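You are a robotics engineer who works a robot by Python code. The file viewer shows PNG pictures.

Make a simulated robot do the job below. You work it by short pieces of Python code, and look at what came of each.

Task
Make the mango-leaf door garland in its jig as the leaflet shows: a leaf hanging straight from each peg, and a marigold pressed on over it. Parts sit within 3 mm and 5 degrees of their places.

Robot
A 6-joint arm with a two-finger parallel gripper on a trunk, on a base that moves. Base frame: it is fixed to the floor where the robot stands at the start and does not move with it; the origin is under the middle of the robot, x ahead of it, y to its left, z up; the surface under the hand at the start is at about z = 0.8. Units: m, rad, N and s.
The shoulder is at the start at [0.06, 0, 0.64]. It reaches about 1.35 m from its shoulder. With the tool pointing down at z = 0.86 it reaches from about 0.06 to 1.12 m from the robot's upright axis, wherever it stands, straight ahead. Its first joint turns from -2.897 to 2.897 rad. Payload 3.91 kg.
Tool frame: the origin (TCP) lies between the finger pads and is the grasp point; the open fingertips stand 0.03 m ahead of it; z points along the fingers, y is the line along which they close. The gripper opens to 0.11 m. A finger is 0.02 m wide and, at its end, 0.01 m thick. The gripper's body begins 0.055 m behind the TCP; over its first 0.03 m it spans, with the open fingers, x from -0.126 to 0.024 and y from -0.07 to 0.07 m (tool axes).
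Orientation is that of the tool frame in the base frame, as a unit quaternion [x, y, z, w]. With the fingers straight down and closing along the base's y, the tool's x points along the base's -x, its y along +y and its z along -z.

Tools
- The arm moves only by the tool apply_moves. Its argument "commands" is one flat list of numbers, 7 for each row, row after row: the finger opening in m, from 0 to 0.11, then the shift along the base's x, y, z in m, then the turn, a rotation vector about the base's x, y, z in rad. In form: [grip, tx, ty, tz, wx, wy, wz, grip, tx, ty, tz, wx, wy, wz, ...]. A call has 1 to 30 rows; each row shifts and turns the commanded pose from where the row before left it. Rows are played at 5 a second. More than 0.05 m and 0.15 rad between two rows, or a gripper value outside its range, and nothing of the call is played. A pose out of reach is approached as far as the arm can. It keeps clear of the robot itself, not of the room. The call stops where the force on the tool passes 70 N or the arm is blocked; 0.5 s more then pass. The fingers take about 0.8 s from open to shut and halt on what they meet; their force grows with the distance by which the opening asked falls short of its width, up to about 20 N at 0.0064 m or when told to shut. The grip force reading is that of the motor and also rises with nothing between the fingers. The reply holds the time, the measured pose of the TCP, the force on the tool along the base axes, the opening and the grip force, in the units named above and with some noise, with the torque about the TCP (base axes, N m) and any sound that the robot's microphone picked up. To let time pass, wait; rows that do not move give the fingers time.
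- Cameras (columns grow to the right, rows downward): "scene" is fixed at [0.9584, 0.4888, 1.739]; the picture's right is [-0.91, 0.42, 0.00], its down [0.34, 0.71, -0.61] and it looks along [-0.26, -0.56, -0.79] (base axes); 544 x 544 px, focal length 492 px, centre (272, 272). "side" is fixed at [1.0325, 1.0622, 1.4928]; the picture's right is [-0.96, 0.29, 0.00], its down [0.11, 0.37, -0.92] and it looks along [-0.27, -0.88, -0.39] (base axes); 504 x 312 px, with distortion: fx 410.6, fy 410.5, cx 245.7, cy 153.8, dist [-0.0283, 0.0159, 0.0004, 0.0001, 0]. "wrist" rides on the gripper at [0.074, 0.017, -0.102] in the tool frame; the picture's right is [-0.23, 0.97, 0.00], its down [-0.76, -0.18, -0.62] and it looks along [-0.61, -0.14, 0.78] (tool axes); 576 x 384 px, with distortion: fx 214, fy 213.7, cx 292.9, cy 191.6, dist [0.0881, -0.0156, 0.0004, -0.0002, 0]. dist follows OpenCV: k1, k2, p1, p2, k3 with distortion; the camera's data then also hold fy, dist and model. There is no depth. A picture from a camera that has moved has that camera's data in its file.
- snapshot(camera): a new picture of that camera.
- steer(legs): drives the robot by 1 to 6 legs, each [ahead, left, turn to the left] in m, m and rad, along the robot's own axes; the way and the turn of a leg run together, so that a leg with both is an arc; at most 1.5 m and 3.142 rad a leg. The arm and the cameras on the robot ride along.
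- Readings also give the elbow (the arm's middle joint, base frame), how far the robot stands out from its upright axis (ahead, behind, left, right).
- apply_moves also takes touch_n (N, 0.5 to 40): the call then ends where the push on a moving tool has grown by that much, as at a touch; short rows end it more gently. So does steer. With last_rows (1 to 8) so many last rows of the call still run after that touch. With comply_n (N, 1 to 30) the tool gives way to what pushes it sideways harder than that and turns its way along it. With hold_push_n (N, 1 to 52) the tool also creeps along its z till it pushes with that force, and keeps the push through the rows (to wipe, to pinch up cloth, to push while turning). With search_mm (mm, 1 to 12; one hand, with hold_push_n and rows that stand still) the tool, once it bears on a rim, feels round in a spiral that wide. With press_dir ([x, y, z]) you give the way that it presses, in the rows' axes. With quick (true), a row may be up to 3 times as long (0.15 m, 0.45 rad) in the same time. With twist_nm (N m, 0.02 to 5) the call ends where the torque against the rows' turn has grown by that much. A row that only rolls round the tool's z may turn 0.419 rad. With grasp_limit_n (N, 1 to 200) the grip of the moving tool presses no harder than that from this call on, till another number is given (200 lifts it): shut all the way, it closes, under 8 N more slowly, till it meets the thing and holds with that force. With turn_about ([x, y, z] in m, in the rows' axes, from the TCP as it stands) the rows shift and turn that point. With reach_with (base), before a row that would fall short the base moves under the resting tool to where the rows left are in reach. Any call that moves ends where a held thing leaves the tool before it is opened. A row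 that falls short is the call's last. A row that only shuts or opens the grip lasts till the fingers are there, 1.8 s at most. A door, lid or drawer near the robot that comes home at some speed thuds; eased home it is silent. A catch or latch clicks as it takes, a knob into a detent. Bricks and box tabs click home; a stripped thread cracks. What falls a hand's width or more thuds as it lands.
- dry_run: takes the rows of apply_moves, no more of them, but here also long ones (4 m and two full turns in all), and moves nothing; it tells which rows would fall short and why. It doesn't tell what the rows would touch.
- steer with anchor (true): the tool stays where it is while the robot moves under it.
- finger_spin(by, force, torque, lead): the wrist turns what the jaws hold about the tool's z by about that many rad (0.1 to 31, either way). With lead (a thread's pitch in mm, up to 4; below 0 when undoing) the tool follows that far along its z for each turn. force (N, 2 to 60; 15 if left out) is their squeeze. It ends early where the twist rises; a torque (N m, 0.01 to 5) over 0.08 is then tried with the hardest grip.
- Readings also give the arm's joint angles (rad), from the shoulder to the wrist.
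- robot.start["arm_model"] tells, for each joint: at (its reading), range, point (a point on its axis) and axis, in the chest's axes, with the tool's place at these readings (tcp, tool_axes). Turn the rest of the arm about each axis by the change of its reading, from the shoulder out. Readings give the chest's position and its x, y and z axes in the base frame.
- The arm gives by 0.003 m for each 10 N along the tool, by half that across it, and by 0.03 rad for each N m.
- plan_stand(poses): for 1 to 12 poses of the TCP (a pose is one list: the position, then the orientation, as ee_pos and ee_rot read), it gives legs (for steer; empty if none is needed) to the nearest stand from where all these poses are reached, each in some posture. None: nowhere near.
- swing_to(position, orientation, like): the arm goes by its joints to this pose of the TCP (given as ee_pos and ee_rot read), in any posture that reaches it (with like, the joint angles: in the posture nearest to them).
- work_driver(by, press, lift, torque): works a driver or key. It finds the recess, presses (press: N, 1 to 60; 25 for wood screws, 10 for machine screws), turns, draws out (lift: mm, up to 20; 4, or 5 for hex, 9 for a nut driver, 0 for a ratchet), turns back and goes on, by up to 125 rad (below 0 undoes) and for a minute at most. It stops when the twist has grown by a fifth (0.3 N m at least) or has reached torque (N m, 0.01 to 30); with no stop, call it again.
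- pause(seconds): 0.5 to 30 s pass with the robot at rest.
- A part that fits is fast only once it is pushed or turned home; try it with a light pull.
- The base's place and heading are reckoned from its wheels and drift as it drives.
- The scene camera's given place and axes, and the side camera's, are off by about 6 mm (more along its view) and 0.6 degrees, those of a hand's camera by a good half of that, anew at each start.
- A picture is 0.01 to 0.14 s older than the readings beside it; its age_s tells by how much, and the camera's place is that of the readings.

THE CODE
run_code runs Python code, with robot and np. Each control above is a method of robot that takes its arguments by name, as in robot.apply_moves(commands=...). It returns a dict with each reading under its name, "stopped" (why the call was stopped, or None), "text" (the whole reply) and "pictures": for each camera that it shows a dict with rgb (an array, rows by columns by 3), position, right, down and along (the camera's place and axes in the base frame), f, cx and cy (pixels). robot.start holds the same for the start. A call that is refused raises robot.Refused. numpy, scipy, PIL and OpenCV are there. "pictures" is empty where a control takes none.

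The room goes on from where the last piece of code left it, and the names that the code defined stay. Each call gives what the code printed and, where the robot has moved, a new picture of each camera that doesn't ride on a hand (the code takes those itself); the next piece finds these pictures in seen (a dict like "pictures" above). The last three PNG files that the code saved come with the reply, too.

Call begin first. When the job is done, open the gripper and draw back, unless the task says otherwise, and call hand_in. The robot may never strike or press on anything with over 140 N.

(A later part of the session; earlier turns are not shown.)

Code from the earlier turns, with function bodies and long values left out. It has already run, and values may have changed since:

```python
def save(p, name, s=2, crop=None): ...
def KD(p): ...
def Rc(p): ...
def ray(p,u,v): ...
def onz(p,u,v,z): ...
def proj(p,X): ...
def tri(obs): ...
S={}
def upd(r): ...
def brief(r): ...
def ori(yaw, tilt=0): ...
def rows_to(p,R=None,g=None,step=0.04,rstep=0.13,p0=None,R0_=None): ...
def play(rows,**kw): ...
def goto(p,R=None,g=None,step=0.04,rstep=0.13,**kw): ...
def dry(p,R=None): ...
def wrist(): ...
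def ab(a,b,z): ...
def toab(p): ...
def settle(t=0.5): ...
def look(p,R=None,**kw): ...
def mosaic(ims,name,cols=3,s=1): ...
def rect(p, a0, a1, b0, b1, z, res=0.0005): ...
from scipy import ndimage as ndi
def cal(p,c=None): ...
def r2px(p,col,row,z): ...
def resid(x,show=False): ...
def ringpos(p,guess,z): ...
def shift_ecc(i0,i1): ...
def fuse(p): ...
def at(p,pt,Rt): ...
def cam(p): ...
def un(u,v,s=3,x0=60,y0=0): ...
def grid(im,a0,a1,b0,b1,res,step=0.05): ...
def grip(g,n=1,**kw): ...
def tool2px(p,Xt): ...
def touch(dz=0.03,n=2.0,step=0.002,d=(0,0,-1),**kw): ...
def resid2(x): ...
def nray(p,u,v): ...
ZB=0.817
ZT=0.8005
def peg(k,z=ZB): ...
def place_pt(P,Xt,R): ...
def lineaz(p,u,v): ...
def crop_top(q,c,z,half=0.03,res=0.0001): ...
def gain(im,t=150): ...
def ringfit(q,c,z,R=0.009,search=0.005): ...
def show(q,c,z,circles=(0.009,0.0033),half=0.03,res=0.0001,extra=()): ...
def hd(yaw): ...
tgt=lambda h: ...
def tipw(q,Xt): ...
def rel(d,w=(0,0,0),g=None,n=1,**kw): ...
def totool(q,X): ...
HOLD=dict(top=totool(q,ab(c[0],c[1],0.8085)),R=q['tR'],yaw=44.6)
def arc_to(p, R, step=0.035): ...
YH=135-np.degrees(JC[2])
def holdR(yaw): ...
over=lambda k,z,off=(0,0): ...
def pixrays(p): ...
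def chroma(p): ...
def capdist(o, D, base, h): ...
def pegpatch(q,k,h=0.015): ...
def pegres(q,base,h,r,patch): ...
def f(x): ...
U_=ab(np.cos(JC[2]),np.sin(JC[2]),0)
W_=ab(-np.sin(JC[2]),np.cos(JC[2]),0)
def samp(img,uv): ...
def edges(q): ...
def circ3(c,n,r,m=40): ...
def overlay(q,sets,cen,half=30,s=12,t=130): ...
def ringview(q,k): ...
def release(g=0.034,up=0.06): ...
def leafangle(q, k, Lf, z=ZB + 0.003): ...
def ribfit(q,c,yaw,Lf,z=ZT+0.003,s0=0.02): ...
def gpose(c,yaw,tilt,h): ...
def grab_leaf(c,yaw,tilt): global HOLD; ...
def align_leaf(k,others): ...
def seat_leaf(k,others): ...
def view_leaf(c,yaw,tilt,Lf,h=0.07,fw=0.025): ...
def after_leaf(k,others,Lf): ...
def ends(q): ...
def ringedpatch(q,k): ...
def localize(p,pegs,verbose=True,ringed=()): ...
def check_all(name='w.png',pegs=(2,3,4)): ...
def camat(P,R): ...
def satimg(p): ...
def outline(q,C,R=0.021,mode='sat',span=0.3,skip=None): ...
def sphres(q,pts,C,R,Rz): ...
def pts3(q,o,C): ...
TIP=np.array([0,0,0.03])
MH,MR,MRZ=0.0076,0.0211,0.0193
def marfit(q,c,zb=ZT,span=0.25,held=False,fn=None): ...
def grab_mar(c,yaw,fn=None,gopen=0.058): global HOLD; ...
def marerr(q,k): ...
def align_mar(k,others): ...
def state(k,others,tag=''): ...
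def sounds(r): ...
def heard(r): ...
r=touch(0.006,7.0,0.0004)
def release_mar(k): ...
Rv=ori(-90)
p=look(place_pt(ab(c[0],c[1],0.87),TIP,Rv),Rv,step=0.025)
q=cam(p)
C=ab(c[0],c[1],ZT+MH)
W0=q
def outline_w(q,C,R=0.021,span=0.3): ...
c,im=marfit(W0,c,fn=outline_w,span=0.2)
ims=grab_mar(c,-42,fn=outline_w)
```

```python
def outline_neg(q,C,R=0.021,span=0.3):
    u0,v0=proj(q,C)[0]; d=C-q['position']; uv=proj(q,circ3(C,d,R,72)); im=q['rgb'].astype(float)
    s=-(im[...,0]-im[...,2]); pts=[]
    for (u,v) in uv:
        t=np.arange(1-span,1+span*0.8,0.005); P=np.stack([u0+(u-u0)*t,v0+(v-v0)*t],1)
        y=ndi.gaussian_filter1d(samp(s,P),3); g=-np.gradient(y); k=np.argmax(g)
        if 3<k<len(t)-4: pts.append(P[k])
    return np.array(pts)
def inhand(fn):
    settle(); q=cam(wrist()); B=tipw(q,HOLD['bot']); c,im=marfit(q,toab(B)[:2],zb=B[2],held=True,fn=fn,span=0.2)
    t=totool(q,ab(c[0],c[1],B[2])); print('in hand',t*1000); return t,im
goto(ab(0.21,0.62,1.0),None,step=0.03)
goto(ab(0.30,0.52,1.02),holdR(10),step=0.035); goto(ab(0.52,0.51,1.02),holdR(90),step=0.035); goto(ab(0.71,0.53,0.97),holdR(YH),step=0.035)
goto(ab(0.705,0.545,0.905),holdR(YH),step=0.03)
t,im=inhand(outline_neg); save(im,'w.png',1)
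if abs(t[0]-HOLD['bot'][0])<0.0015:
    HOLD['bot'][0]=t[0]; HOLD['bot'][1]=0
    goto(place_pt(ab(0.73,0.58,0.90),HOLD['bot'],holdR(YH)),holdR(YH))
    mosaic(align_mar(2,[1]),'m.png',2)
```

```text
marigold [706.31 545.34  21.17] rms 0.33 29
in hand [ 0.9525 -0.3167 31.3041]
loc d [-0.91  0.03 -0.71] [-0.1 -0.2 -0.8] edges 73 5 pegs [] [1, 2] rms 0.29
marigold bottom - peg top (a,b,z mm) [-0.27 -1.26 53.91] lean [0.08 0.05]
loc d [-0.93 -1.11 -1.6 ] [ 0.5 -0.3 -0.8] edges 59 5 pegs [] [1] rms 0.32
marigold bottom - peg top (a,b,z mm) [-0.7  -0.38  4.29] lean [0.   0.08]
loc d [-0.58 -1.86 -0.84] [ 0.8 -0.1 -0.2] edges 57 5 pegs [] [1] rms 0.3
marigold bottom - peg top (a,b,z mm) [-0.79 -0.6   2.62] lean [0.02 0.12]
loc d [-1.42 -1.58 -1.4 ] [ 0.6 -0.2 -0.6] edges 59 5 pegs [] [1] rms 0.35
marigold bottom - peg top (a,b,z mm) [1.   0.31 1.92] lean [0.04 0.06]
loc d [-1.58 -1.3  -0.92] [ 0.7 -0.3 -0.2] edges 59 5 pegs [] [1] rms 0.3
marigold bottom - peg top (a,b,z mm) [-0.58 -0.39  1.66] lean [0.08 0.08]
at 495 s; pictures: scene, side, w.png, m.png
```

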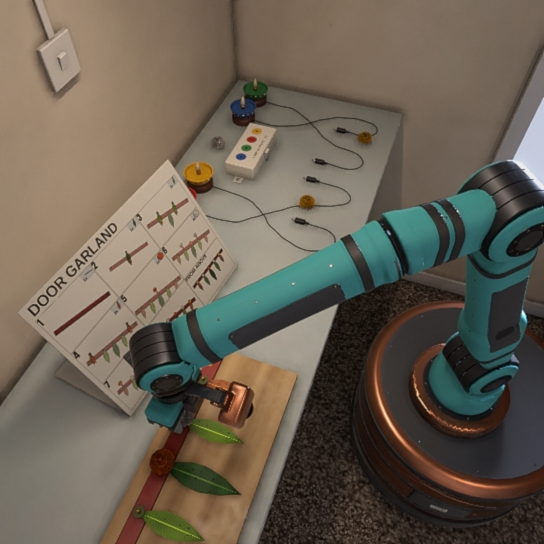

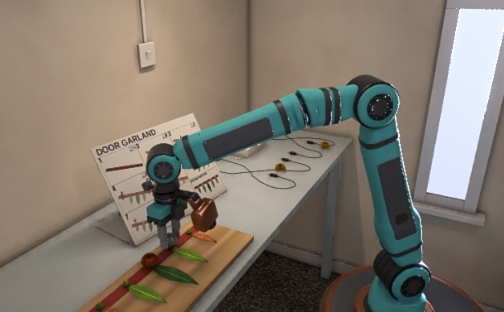

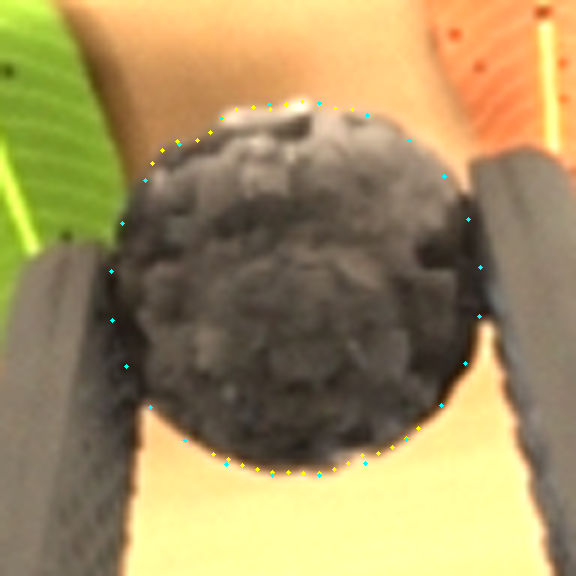

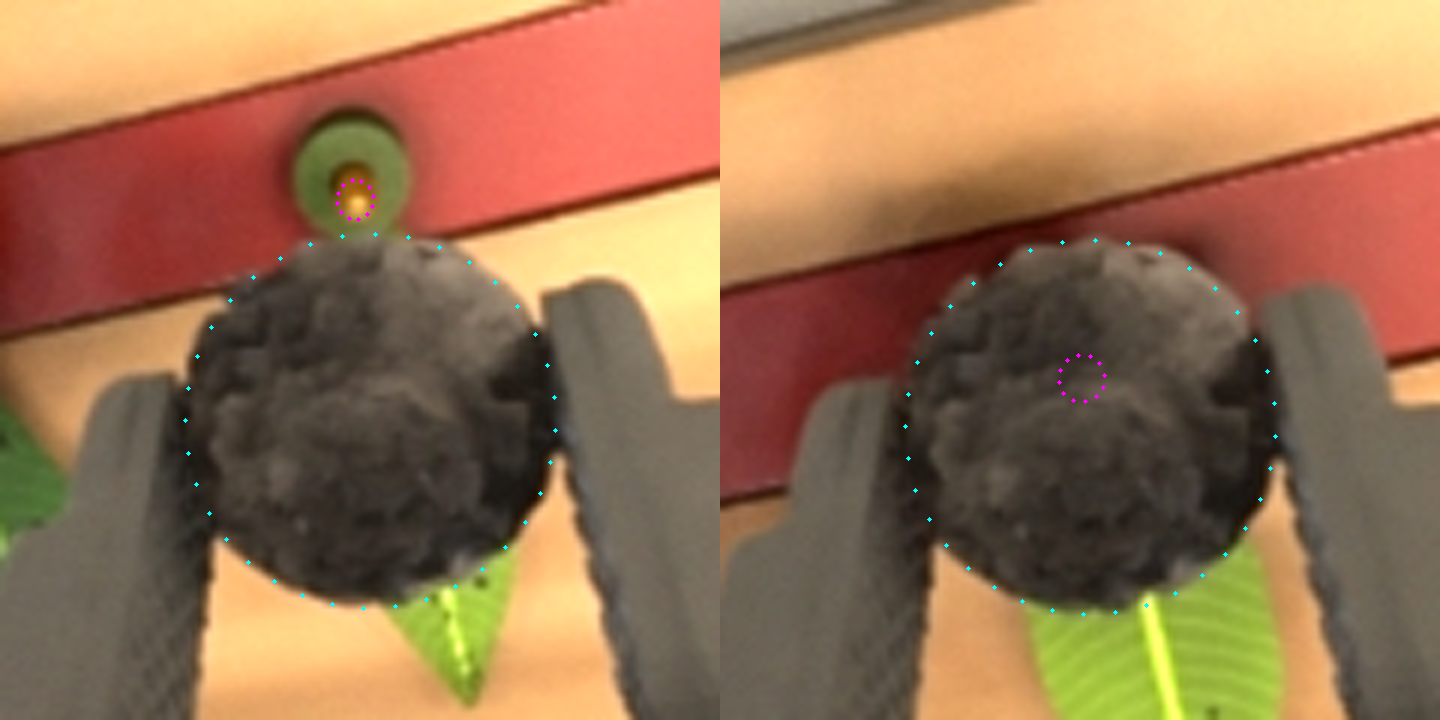

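```python
def press_mar(k,others):
    r=touch(0.015,3.0,0.0007); h=heard(r); print(h,r['stopped'] and r['stopped'][:20],r['wrist_force'])
    e,im0=state(k,others,'bears')
    if e[2]>-0.0075: return False,[im0]
    r=touch(0.006,8.0,0.0004); h+=heard(r); print(heard(r),r['stopped'] and r['stopped'][:20],r['wrist_force']); e,im=state(k,others,'pressed')
    r=rel([0,0,0.0019],n=5); print(heard(r)); e1,im=state(k,others,'pulled'); Fz=S['r']['mean force'][2]
    r=touch(0.007,7.0,0.0004); print(heard(r),r['stopped'] and r['stopped'][:20],r['wrist_force']); e,im=state(k,others,'pressed')
    return (len(h)>0 and Fz<-0.7),[im0,im]
ok,ims=press_mar(2,[1]); print(ok); mosaic(ims,'m.png',2)
if ok:
    p=release_mar(2); save(gain(p['rgb']),'w.png',3,(0,0,576,250))
```

```text
['heard: snap'] stopped in row 21: t [0.3, -0.5, 0.8]
bears F [-1.55, 0.47, 0.7] M [0.1, -0.01, 0.03] open 0.0407 tcp z 0.8573 | marigold bottom - peg top (a,b,z mm) [-0.32 -0.75 -9.4 ] lean [-0.43  0.17]
[] stopped in row 12: t [-1.4, -0.4, 1.3]
pressed F [-0.62, 1.0, 1.41] M [0.09, 0.01, 0.0] open 0.0407 tcp z 0.8573 | marigold bottom - peg top (a,b,z mm) [-0.34 -0.81 -9.54] lean [-0.39  0.21]
[]
pulled F [-0.9, 0.69, -1.89] M [-0.02, 0.01, 0.01] open 0.0407 tcp z 0.8583 | marigold bottom - peg top (a,b,z mm) [-0.15 -0.41 -8.88] lean [-0.37  0.07]
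[] stopped in row 14: t [-0.6, -0.3, 1.7]
pressed F [-1.02, -0.41, 1.66] M [0.05, -0.02, 0.01] open 0.0407 tcp z 0.8577 | marigold bottom - peg top (a,b,z mm) [-0.35 -0.62 -9.23] lean [-0.41  0.01]
True
released []
at 513 s; pictures: scene, side, m.png, w.png
```

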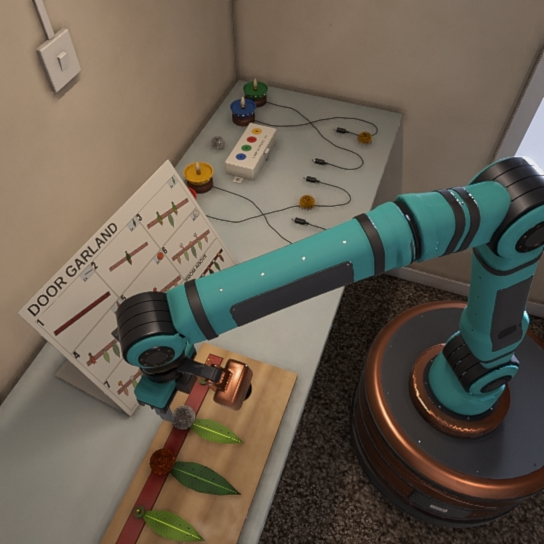

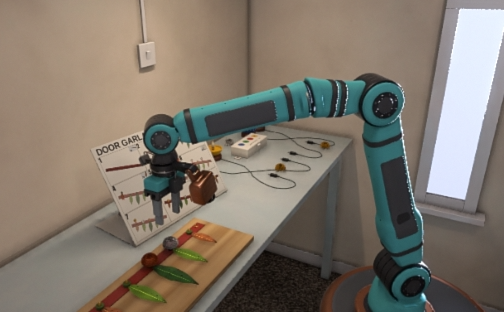

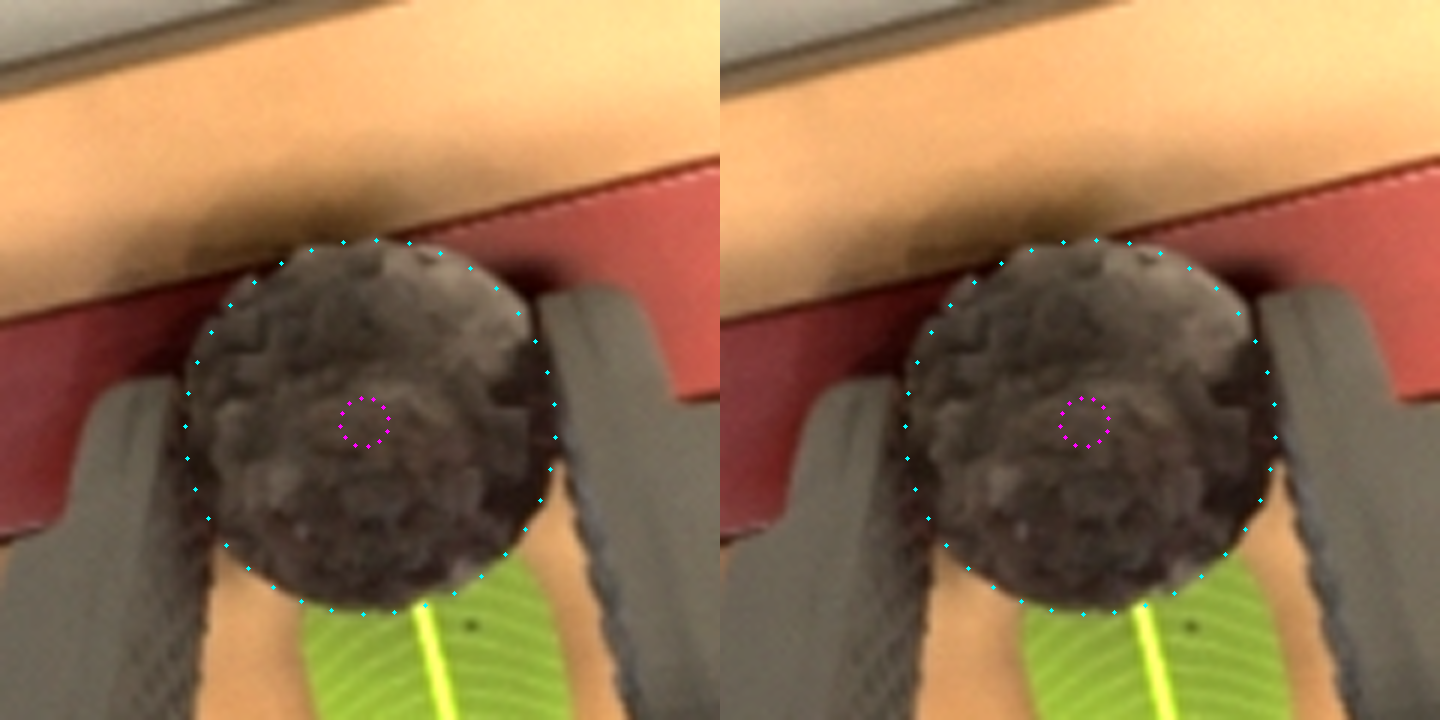

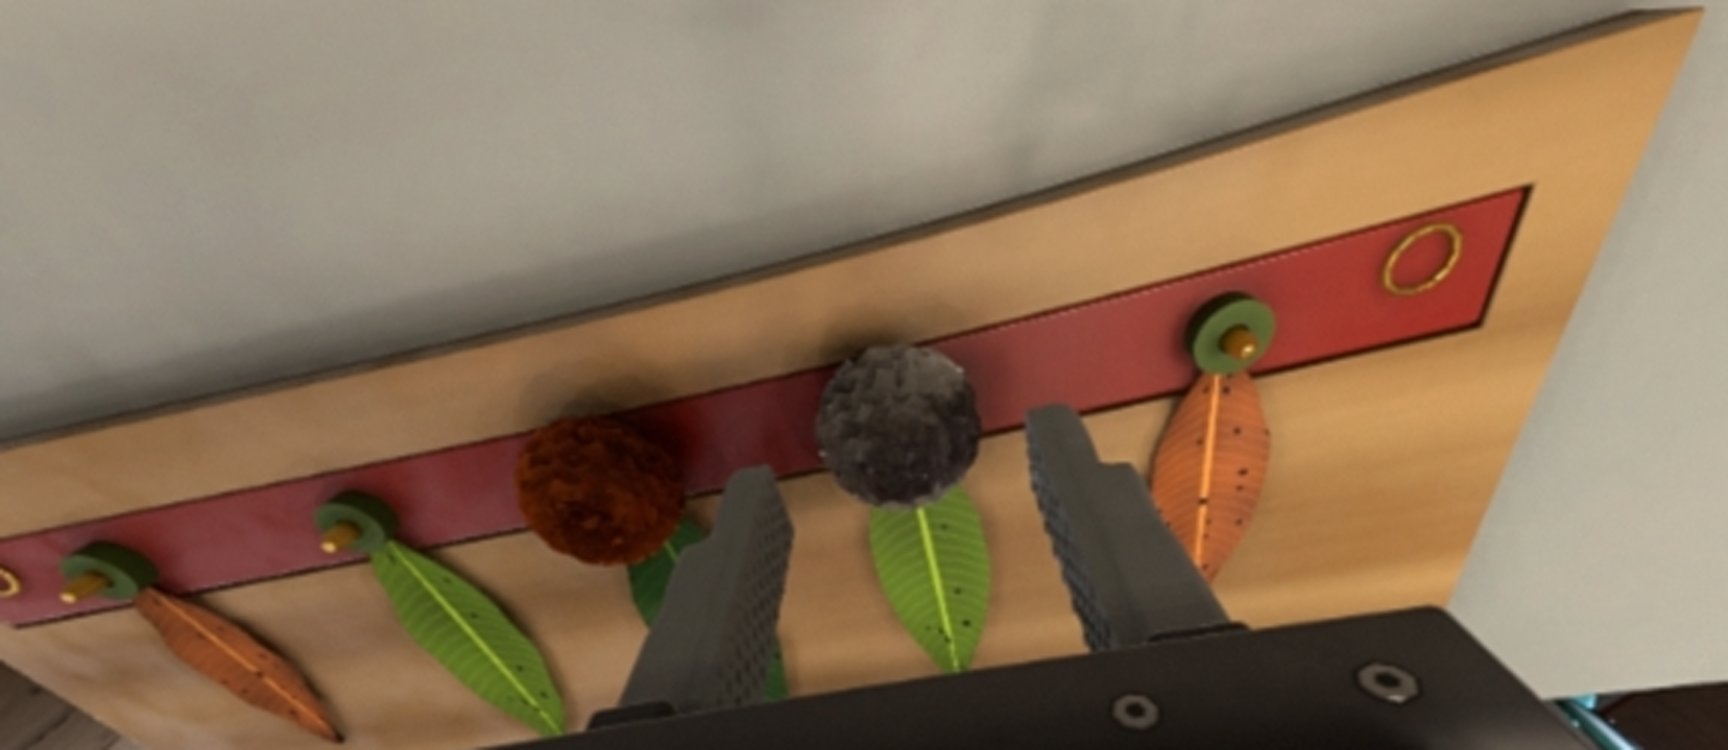

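```python
grip(0.07)
goto(ab(0.62,0.52,1.02),ori(90,0)); goto(ab(0.25,0.54,1.02),ori(45,0)); goto(ab(0.0,0.70,1.02),ori(45,0))
Rv=ori(45)
Wa=cam(look(place_pt(ab(-0.04,0.77,0.94),TIP,Rv),Rv,step=0.025))
Wb=cam(look(place_pt(ab(-0.04,0.84,0.94),TIP,Rv),Rv,step=0.01,touch_n=3))
save(gain(Wb['rgb']),'w.png',3,(0,0,576,250))
bx=(-0.25,0.15,0.70,1.05)
mosaic([grid(rect(q,*bx,ZT,0.0005),*bx,0.0005) for q in (Wa,Wb)],'m.png',2)
print(toab(Wa['position']),toab(Wb['position']))
c,im=marfit(Wb,(-0.041,0.872),fn=outline_w,span=0.35); c,im=marfit(Wb,c,fn=outline_w,span=0.2); save(im,'m2.png',1)
```

```text
[-0.116   0.7566  1.0726] [-0.1165  0.8278  1.0734]
marigold [-40.88 878.7   21.23] rms 1.58 72
marigold [-40.81 878.66  21.29] rms 1.07 72
at 526 s; pictures: scene, side, w.png, m.png, m2.png
```

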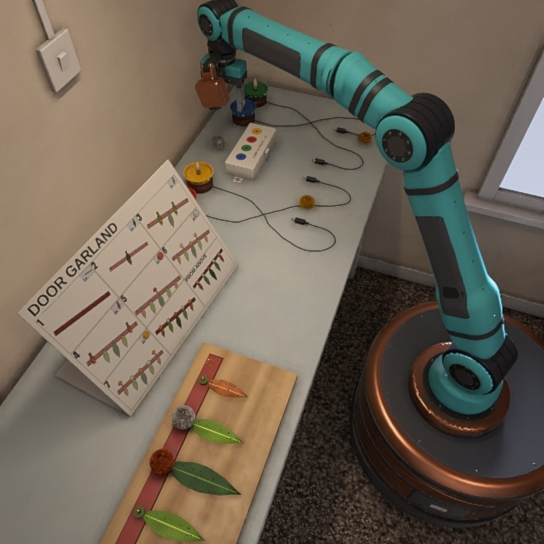

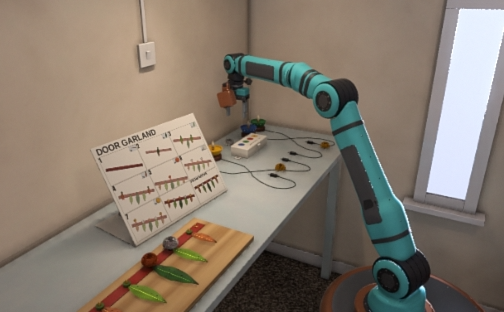

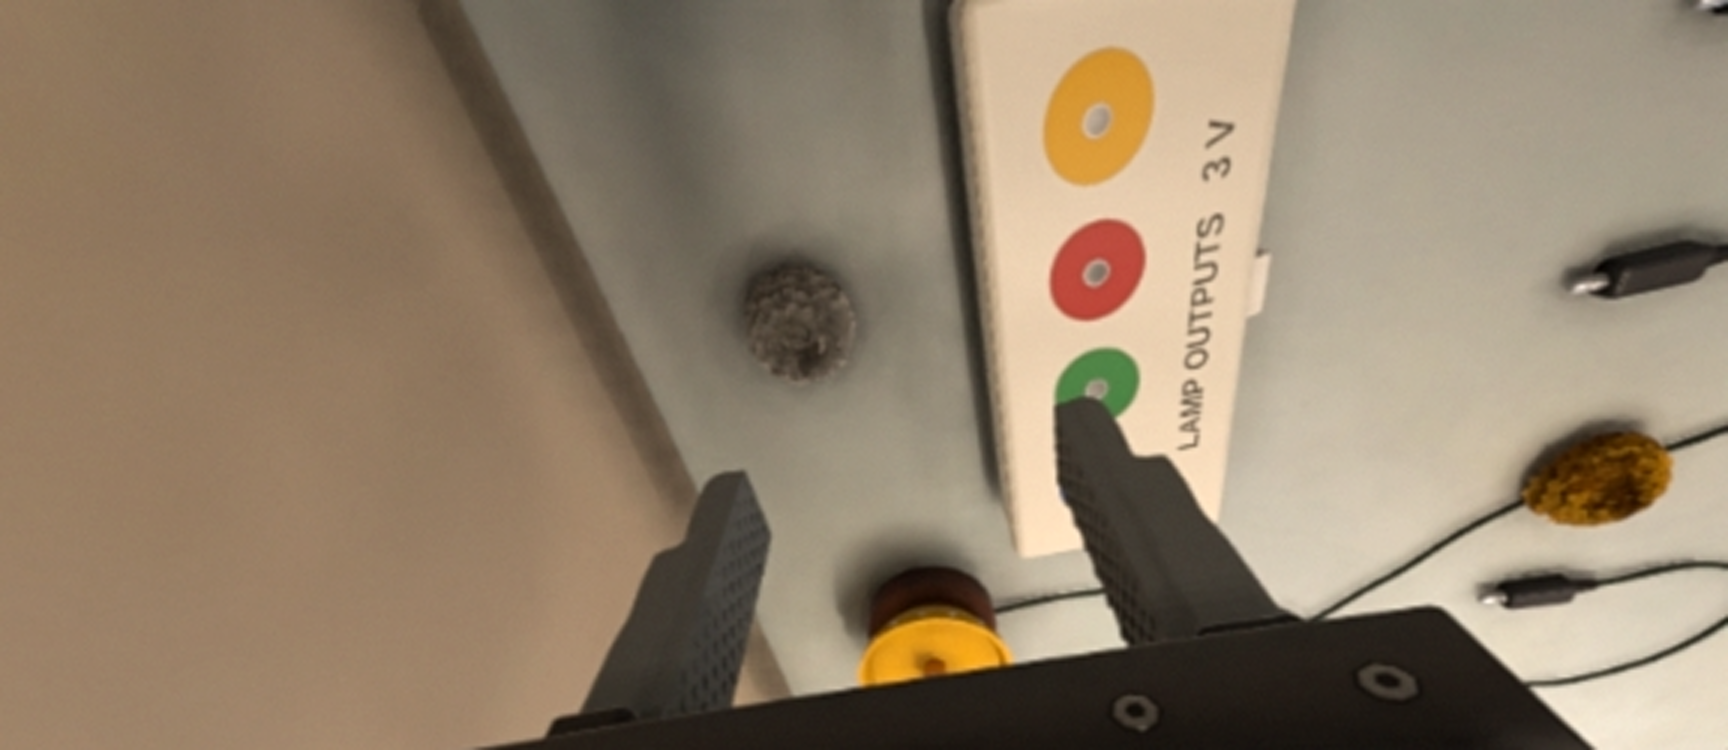

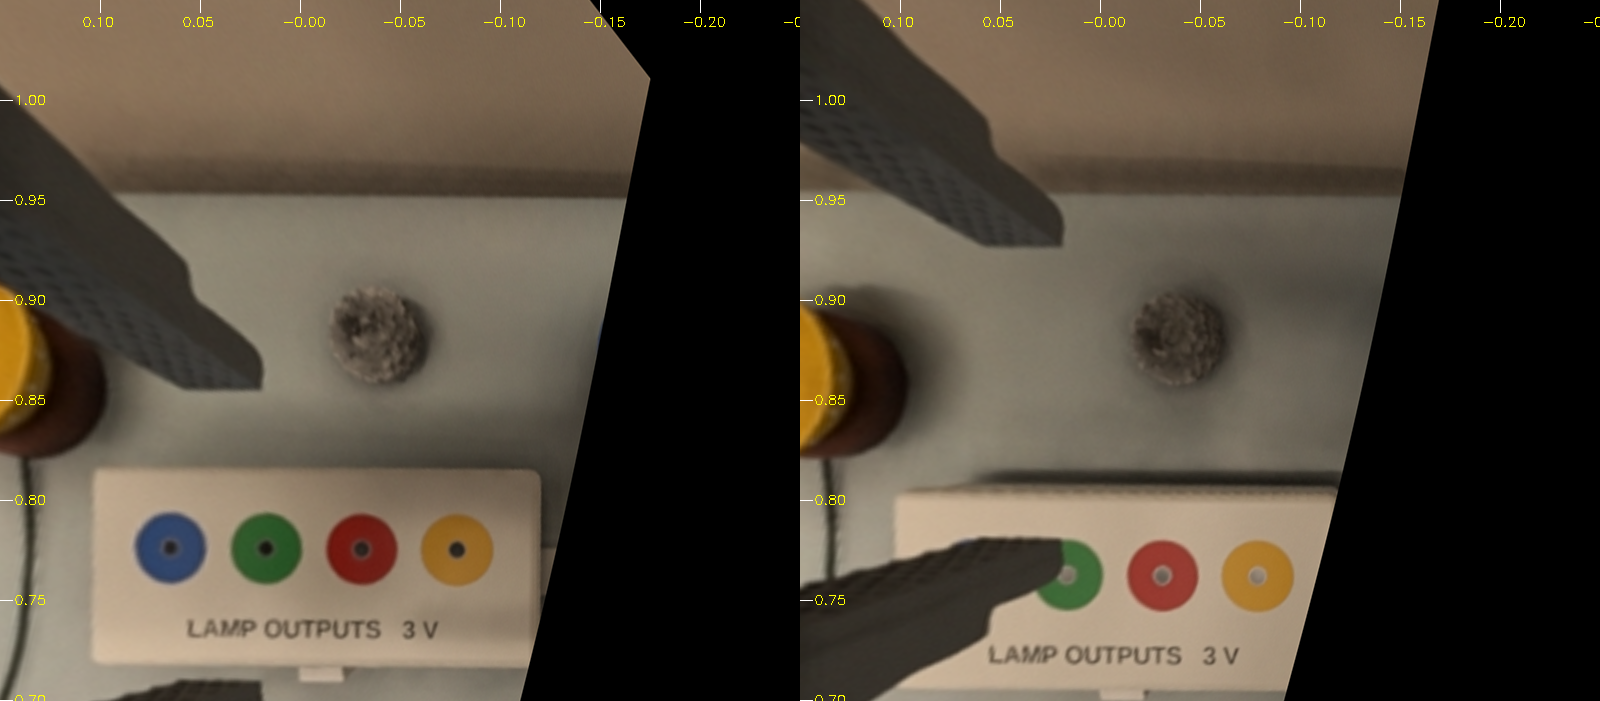

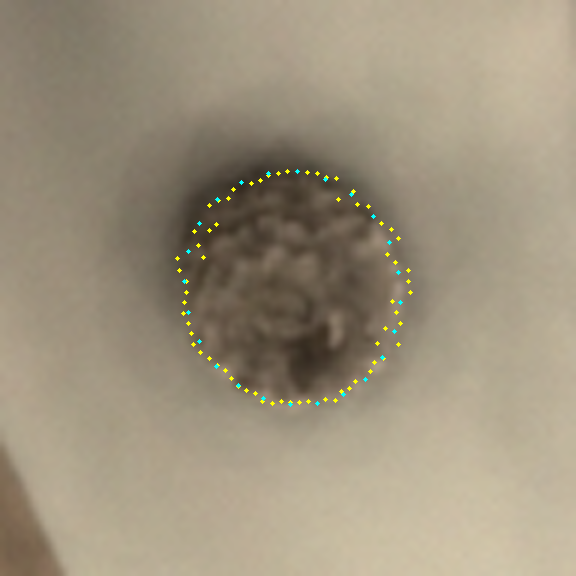

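```python
r=goto(place_pt(ab(c[0],c[1],0.90),TIP,ori(45)),ori(45),step=0.005,touch_n=3); assert not r['stopped']
r=goto(place_pt(ab(c[0],c[1],0.85),TIP,ori(45)),ori(45),step=0.005,touch_n=3); assert not r['stopped']
save(robot.snapshot(camera='scene')['pictures']['scene'],'s.png',4,(160,0,330,200))
ims=grab_mar(c,45,fn=outline_w); mosaic(ims,'m.png',3)
```

```text
marigold [-41.23 879.41  21.41] rms 1.22 72
marigold [-42.02 880.17  21.16] rms 1.41 29
corr [-0.5663 -0.5405  0.    ]
stopped in row 11: t tip z 0.799666446972328
pos [0.5926, -0.6528, 0.8325] rot [-0.378, 0.926, 0.003, 0.003] F [0.3, 0.1, -0.7] open 0.0406 gf 19.8 stop None
[0.03, -0.1, 0.04]
marigold [-41.18 880.89  21.58] rms 1.22 28
bottom centre in tool [-1.1168 -0.313  31.3082]
pos [0.5918, -0.6526, 0.862] rot [-0.378, 0.926, 0.003, 0.003] F [0.0, -0.1, 0.1] open 0.0406 gf 20.2 stop None
marigold [-39.91 879.5   20.88] rms 0.89 29
lifted [-2.1941 -0.3508 31.3167]
at 545 s; pictures: scene, side, s.png, m.png
```

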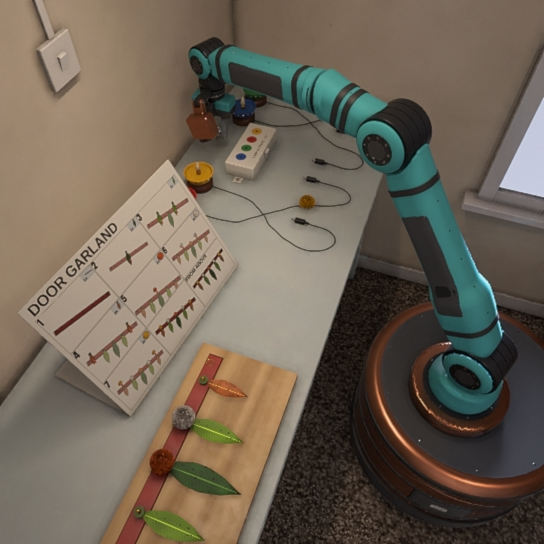

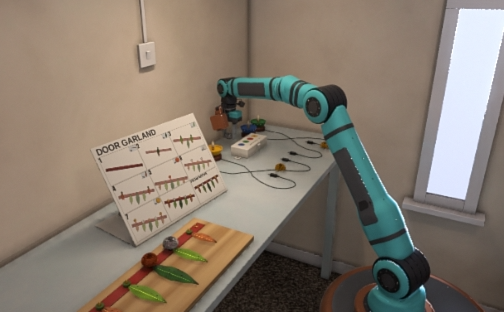

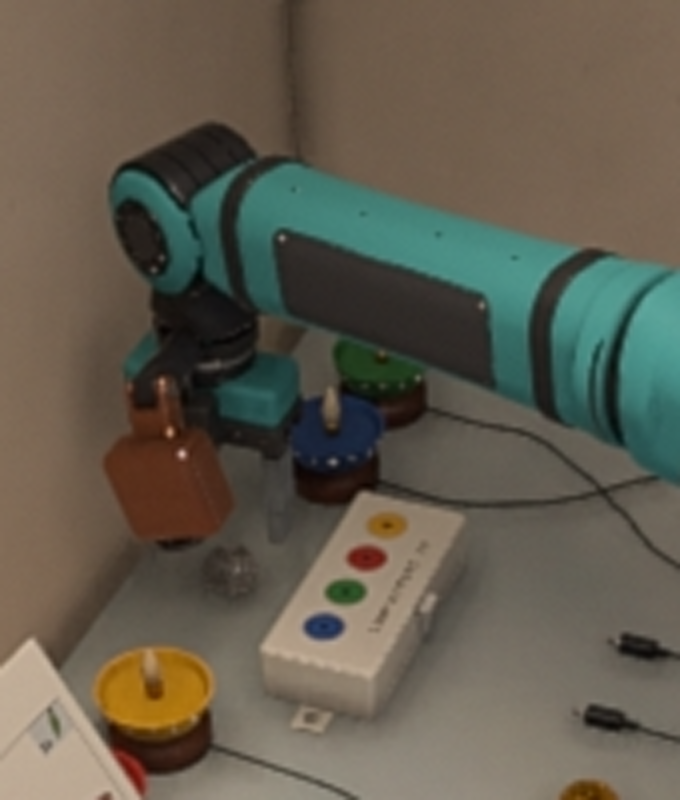

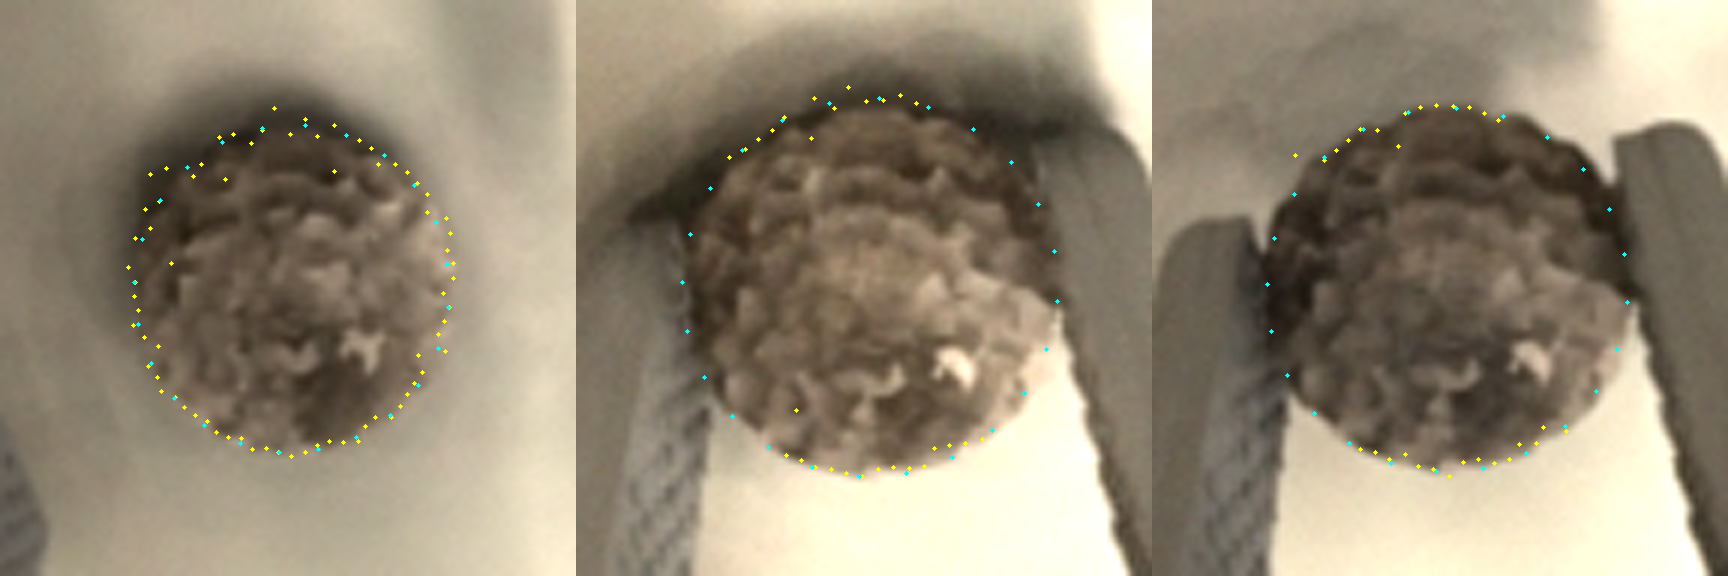

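```python
HOLD['bot'][0]=-0.002
rel(ab(0,-0.015,0.08),n=5)
goto(ab(-0.03,0.70,1.02),None,step=0.03)
goto(ab(0.25,0.54,1.02),holdR(70),step=0.035); goto(ab(0.55,0.52,1.02),holdR(100),step=0.035); goto(ab(0.86,0.54,0.98),holdR(YH),step=0.035)
goto(ab(0.88,0.52,0.905),holdR(YH),step=0.03)
t,im=inhand(outline_neg); save(im,'w.png',1)
if abs(t[0]-HOLD['bot'][0])<0.0015:
    HOLD['bot'][0]=t[0]; HOLD['bot'][1]=0
    goto(place_pt(ab(0.90,0.57,0.90),HOLD['bot'],holdR(YH)),holdR(YH))
    mosaic(align_mar(4,[5]),'m.png',2)
```

```text
marigold [879.56 517.61  21.11] rms 0.23 29
in hand [-2.2086 -0.2891 31.3108]
loc d [-0.29  0.67  0.26] [ 0.  -0.8 -1.2] edges 51 5 pegs [] [5, 4] rms 0.27
marigold bottom - peg top (a,b,z mm) [ 0.13 -0.28 53.73] lean [-0.15 -0.08]
loc d [ 1.49 -0.15  0.56] [ 0.6 -1.  -0.7] edges 40 4 pegs [] [] rms 0.54
marigold bottom - peg top (a,b,z mm) [ 1.27 -0.81  4.99] lean [-0.15 -0.04]
loc d [ 0.51 -0.47 -0.16] [ 0.1 -0.4 -0.5] edges 39 4 pegs [] [] rms 0.41
marigold bottom - peg top (a,b,z mm) [ 0.84 -0.06  3.78] lean [-0.11 -0.1 ]
loc d [ 0.41 -0.05 -0.44] [ 0.1 -0.5 -0.1] edges 40 5 pegs [] [] rms 0.38
marigold bottom - peg top (a,b,z mm) [-0.21 -0.12  1.83] lean [-0.12 -0.06]
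at 565 s; pictures: scene, side, w.png, m.png
```

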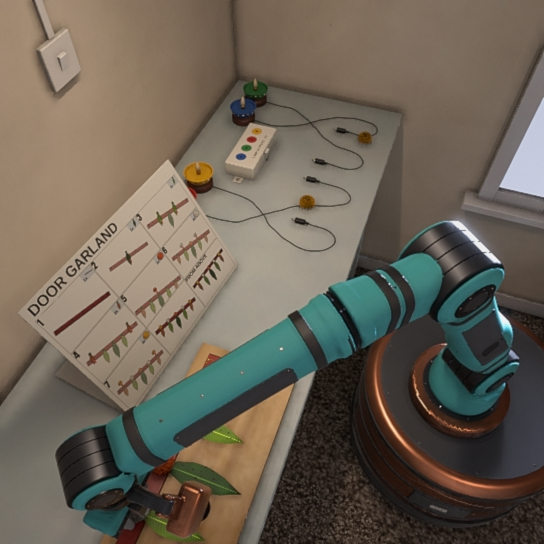

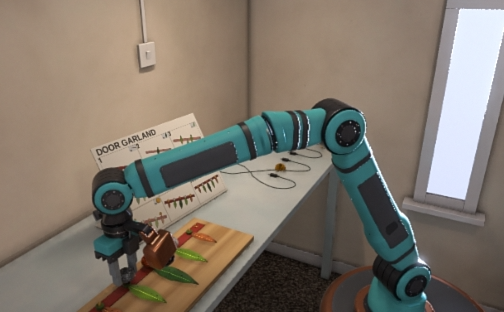

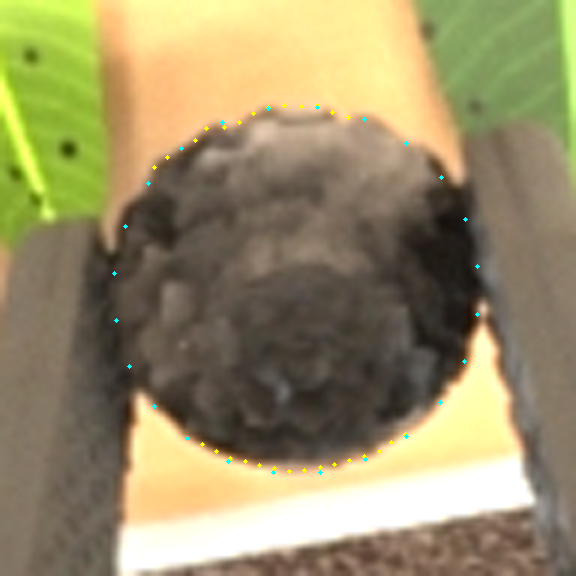

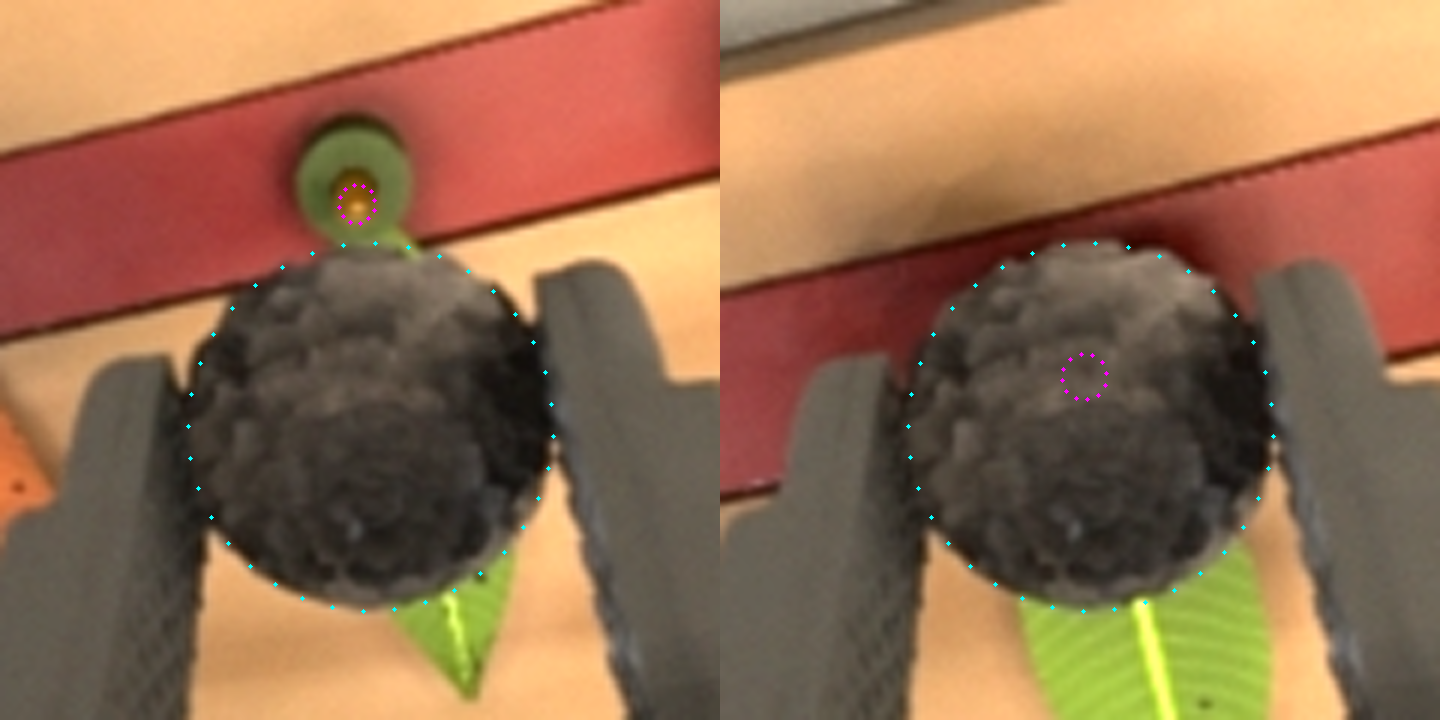

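```python
def riboff(q,k,s0=0.035,s1=0.06,z=ZB+0.002):
    # sideways place of the midrib (along the band, + toward larger a)
    ww=np.arange(-0.008,0.00801,0.0001); im=q['rgb'].astype(float); out=[]
    for s in np.arange(s0,s1,0.001):
        uv=proj(q,peg(k,z)-s*W_+np.outer(ww,U_)); g=ndi.gaussian_filter1d(samp(im[...,1],uv),5); rd=g-ndi.gaussian_filter1d(g,20)
        out.append(ww[40:121][np.argmax(rd[40:121])])
    return np.median(out)*1000,np.std(out)*1000
q=localize(wrist(),[5]); print('now',riboff(q,4,0.04,0.06)); e,_=marerr(q,4)
print('reference: overview gave 0.47 mm and -0.35 deg, i.e.',-(0.47-50*np.radians(0.35)),'mm along +a at 50 mm')
```

```text
loc d [ 0.38 -0.06 -0.49] [ 0.1 -0.5 -0.1] edges 40 4 pegs [] [] rms 0.4
now (np.float64(0.899999999999946), np.float64(1.268029968100116))
marigold bottom - peg top (a,b,z mm) [-0.23 -0.13  1.79] lean [-0.12 -0.06]
reference: overview gave 0.47 mm and -0.35 deg, i.e. -0.16456738090099232 mm along +a at 50 mm
at 565 s; pictures: none, as the robot has not moved
```

```python
for s0,s1 in ((0.046,0.056),(0.056,0.066),(0.066,0.076)): print(s0,riboff(q,4,s0,s1))
X=np.array([peg(4,ZB+0.002)-s*W_ for s in np.arange(0.03,0.09,0.005)])
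save(overlay(q,[(X,(255,0,0))],X[5],30,12),'m.png',1)
```

```text
0.046 (np.float64(0.899999999999946), np.float64(0.05749595745760654))
0.056 (np.float64(0.9999999999999454), np.float64(0.0715818897637433))
0.066 (np.float64(0.9999999999999454), np.float64(0.04582575694955812))
at 565 s; pictures: m.png
```

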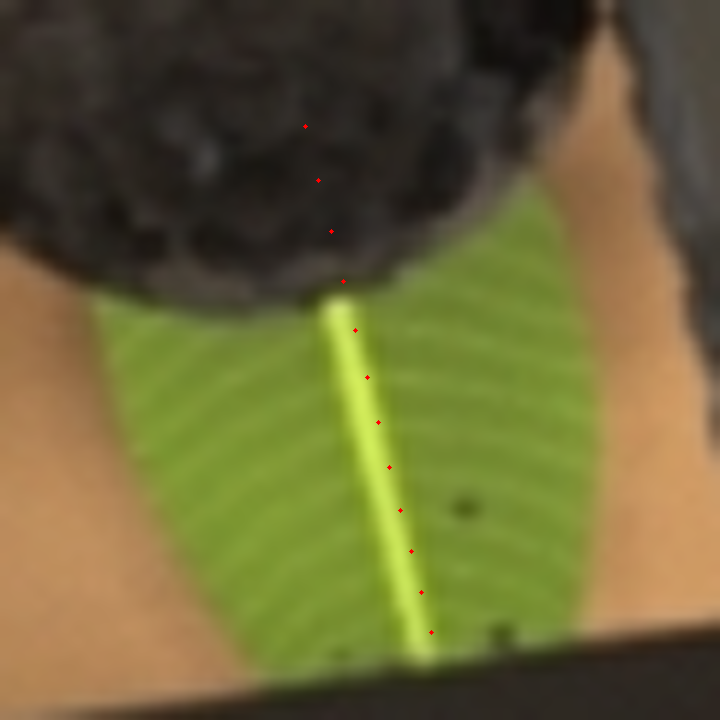

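```python
def fine(k,others,ref,s0=0.046,s1=0.066,tries=3):
    for it in range(tries+1):
        q=localize(wrist(),others); e,im=marerr(q,k); ro,sd_=riboff(q,k,s0,s1); e=e-U_*(ro-ref)/1000; print('rib',round(ro,2),round(sd_,2),'-> error',np.round(toab(e)*1000,2))
        if np.hypot(e[0],e[1])<0.0007 or it==tries: return e
        rel([-e[0]*0.7,-e[1]*0.7,0.002-e[2]],n=2); settle()
e=fine(4,[5],-0.18)
if np.hypot(e[0],e[1])<0.001:
    ok,ims=press_mar(4,[5]); print(ok); mosaic(ims,'m.png',2)
    if ok:
        p=release_mar(4); save(gain(p['rgb']),'w.png',3,(0,0,576,250))
```

```text
loc d [ 0.4  -0.04 -0.45] [ 0.1 -0.5 -0.1] edges 40 3 pegs [] [] rms 0.38
marigold bottom - peg top (a,b,z mm) [-0.21 -0.11  1.82] lean [-0.12 -0.06]
rib 1.0 0.08 -> error [-1.39 -0.12  1.82]
loc d [ 0.34 -0.95 -0.34] [ 0.1 -0.4 -0.3] edges 39 4 pegs [] [] rms 0.46
marigold bottom - peg top (a,b,z mm) [0.34 0.62 1.88] lean [-0.06 -0.05]
rib 0.8 0.06 -> error [-0.64  0.61  1.88]
loc d [ 0.3  -0.37 -0.69] [ 0.  -0.5 -0.1] edges 38 4 pegs [] [] rms 0.49
marigold bottom - peg top (a,b,z mm) [ 0.63 -0.04  2.28] lean [-0.11 -0.12]
rib 0.4 0.06 -> error [ 0.05 -0.04  2.28]
['heard: snap'] stopped in row 20: t [-2.1, 3.0, 1.5]
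bears F [-1.32, 2.67, 1.39] M [-0.05, 0.2, -0.01] open 0.0404 tcp z 0.8563 | marigold bottom - peg top (a,b,z mm) [ 0.55 -0.65 -8.75] lean [0.11 0.03]
[] stopped in row 11: t [0.2, -1.0, 1.3]
pressed F [-0.86, 0.06, 1.14] M [0.03, 0.06, 0.08] open 0.0408 tcp z 0.8562 | marigold bottom - peg top (a,b,z mm) [ 0.81 -0.6  -8.87] lean [0.1  0.08]
[]
pulled F [-2.1, 1.95, -2.54] M [0.04, 0.07, 0.02] open 0.0407 tcp z 0.8569 | marigold bottom - peg top (a,b,z mm) [-0.43 -0.61 -9.08] lean [ 0.16 -0.15]
[] stopped in row 15: t [-3.3, 1.5, 1.7]
pressed F [-2.25, 2.34, 1.9] M [0.07, 0.06, 0.03] open 0.0406 tcp z 0.8561 | marigold bottom - peg top (a,b,z mm) [ 0.44 -0.56 -8.95] lean [ 0.14 -0.04]
True
released []
at 585 s; pictures: scene, side, m.png, w.png
```

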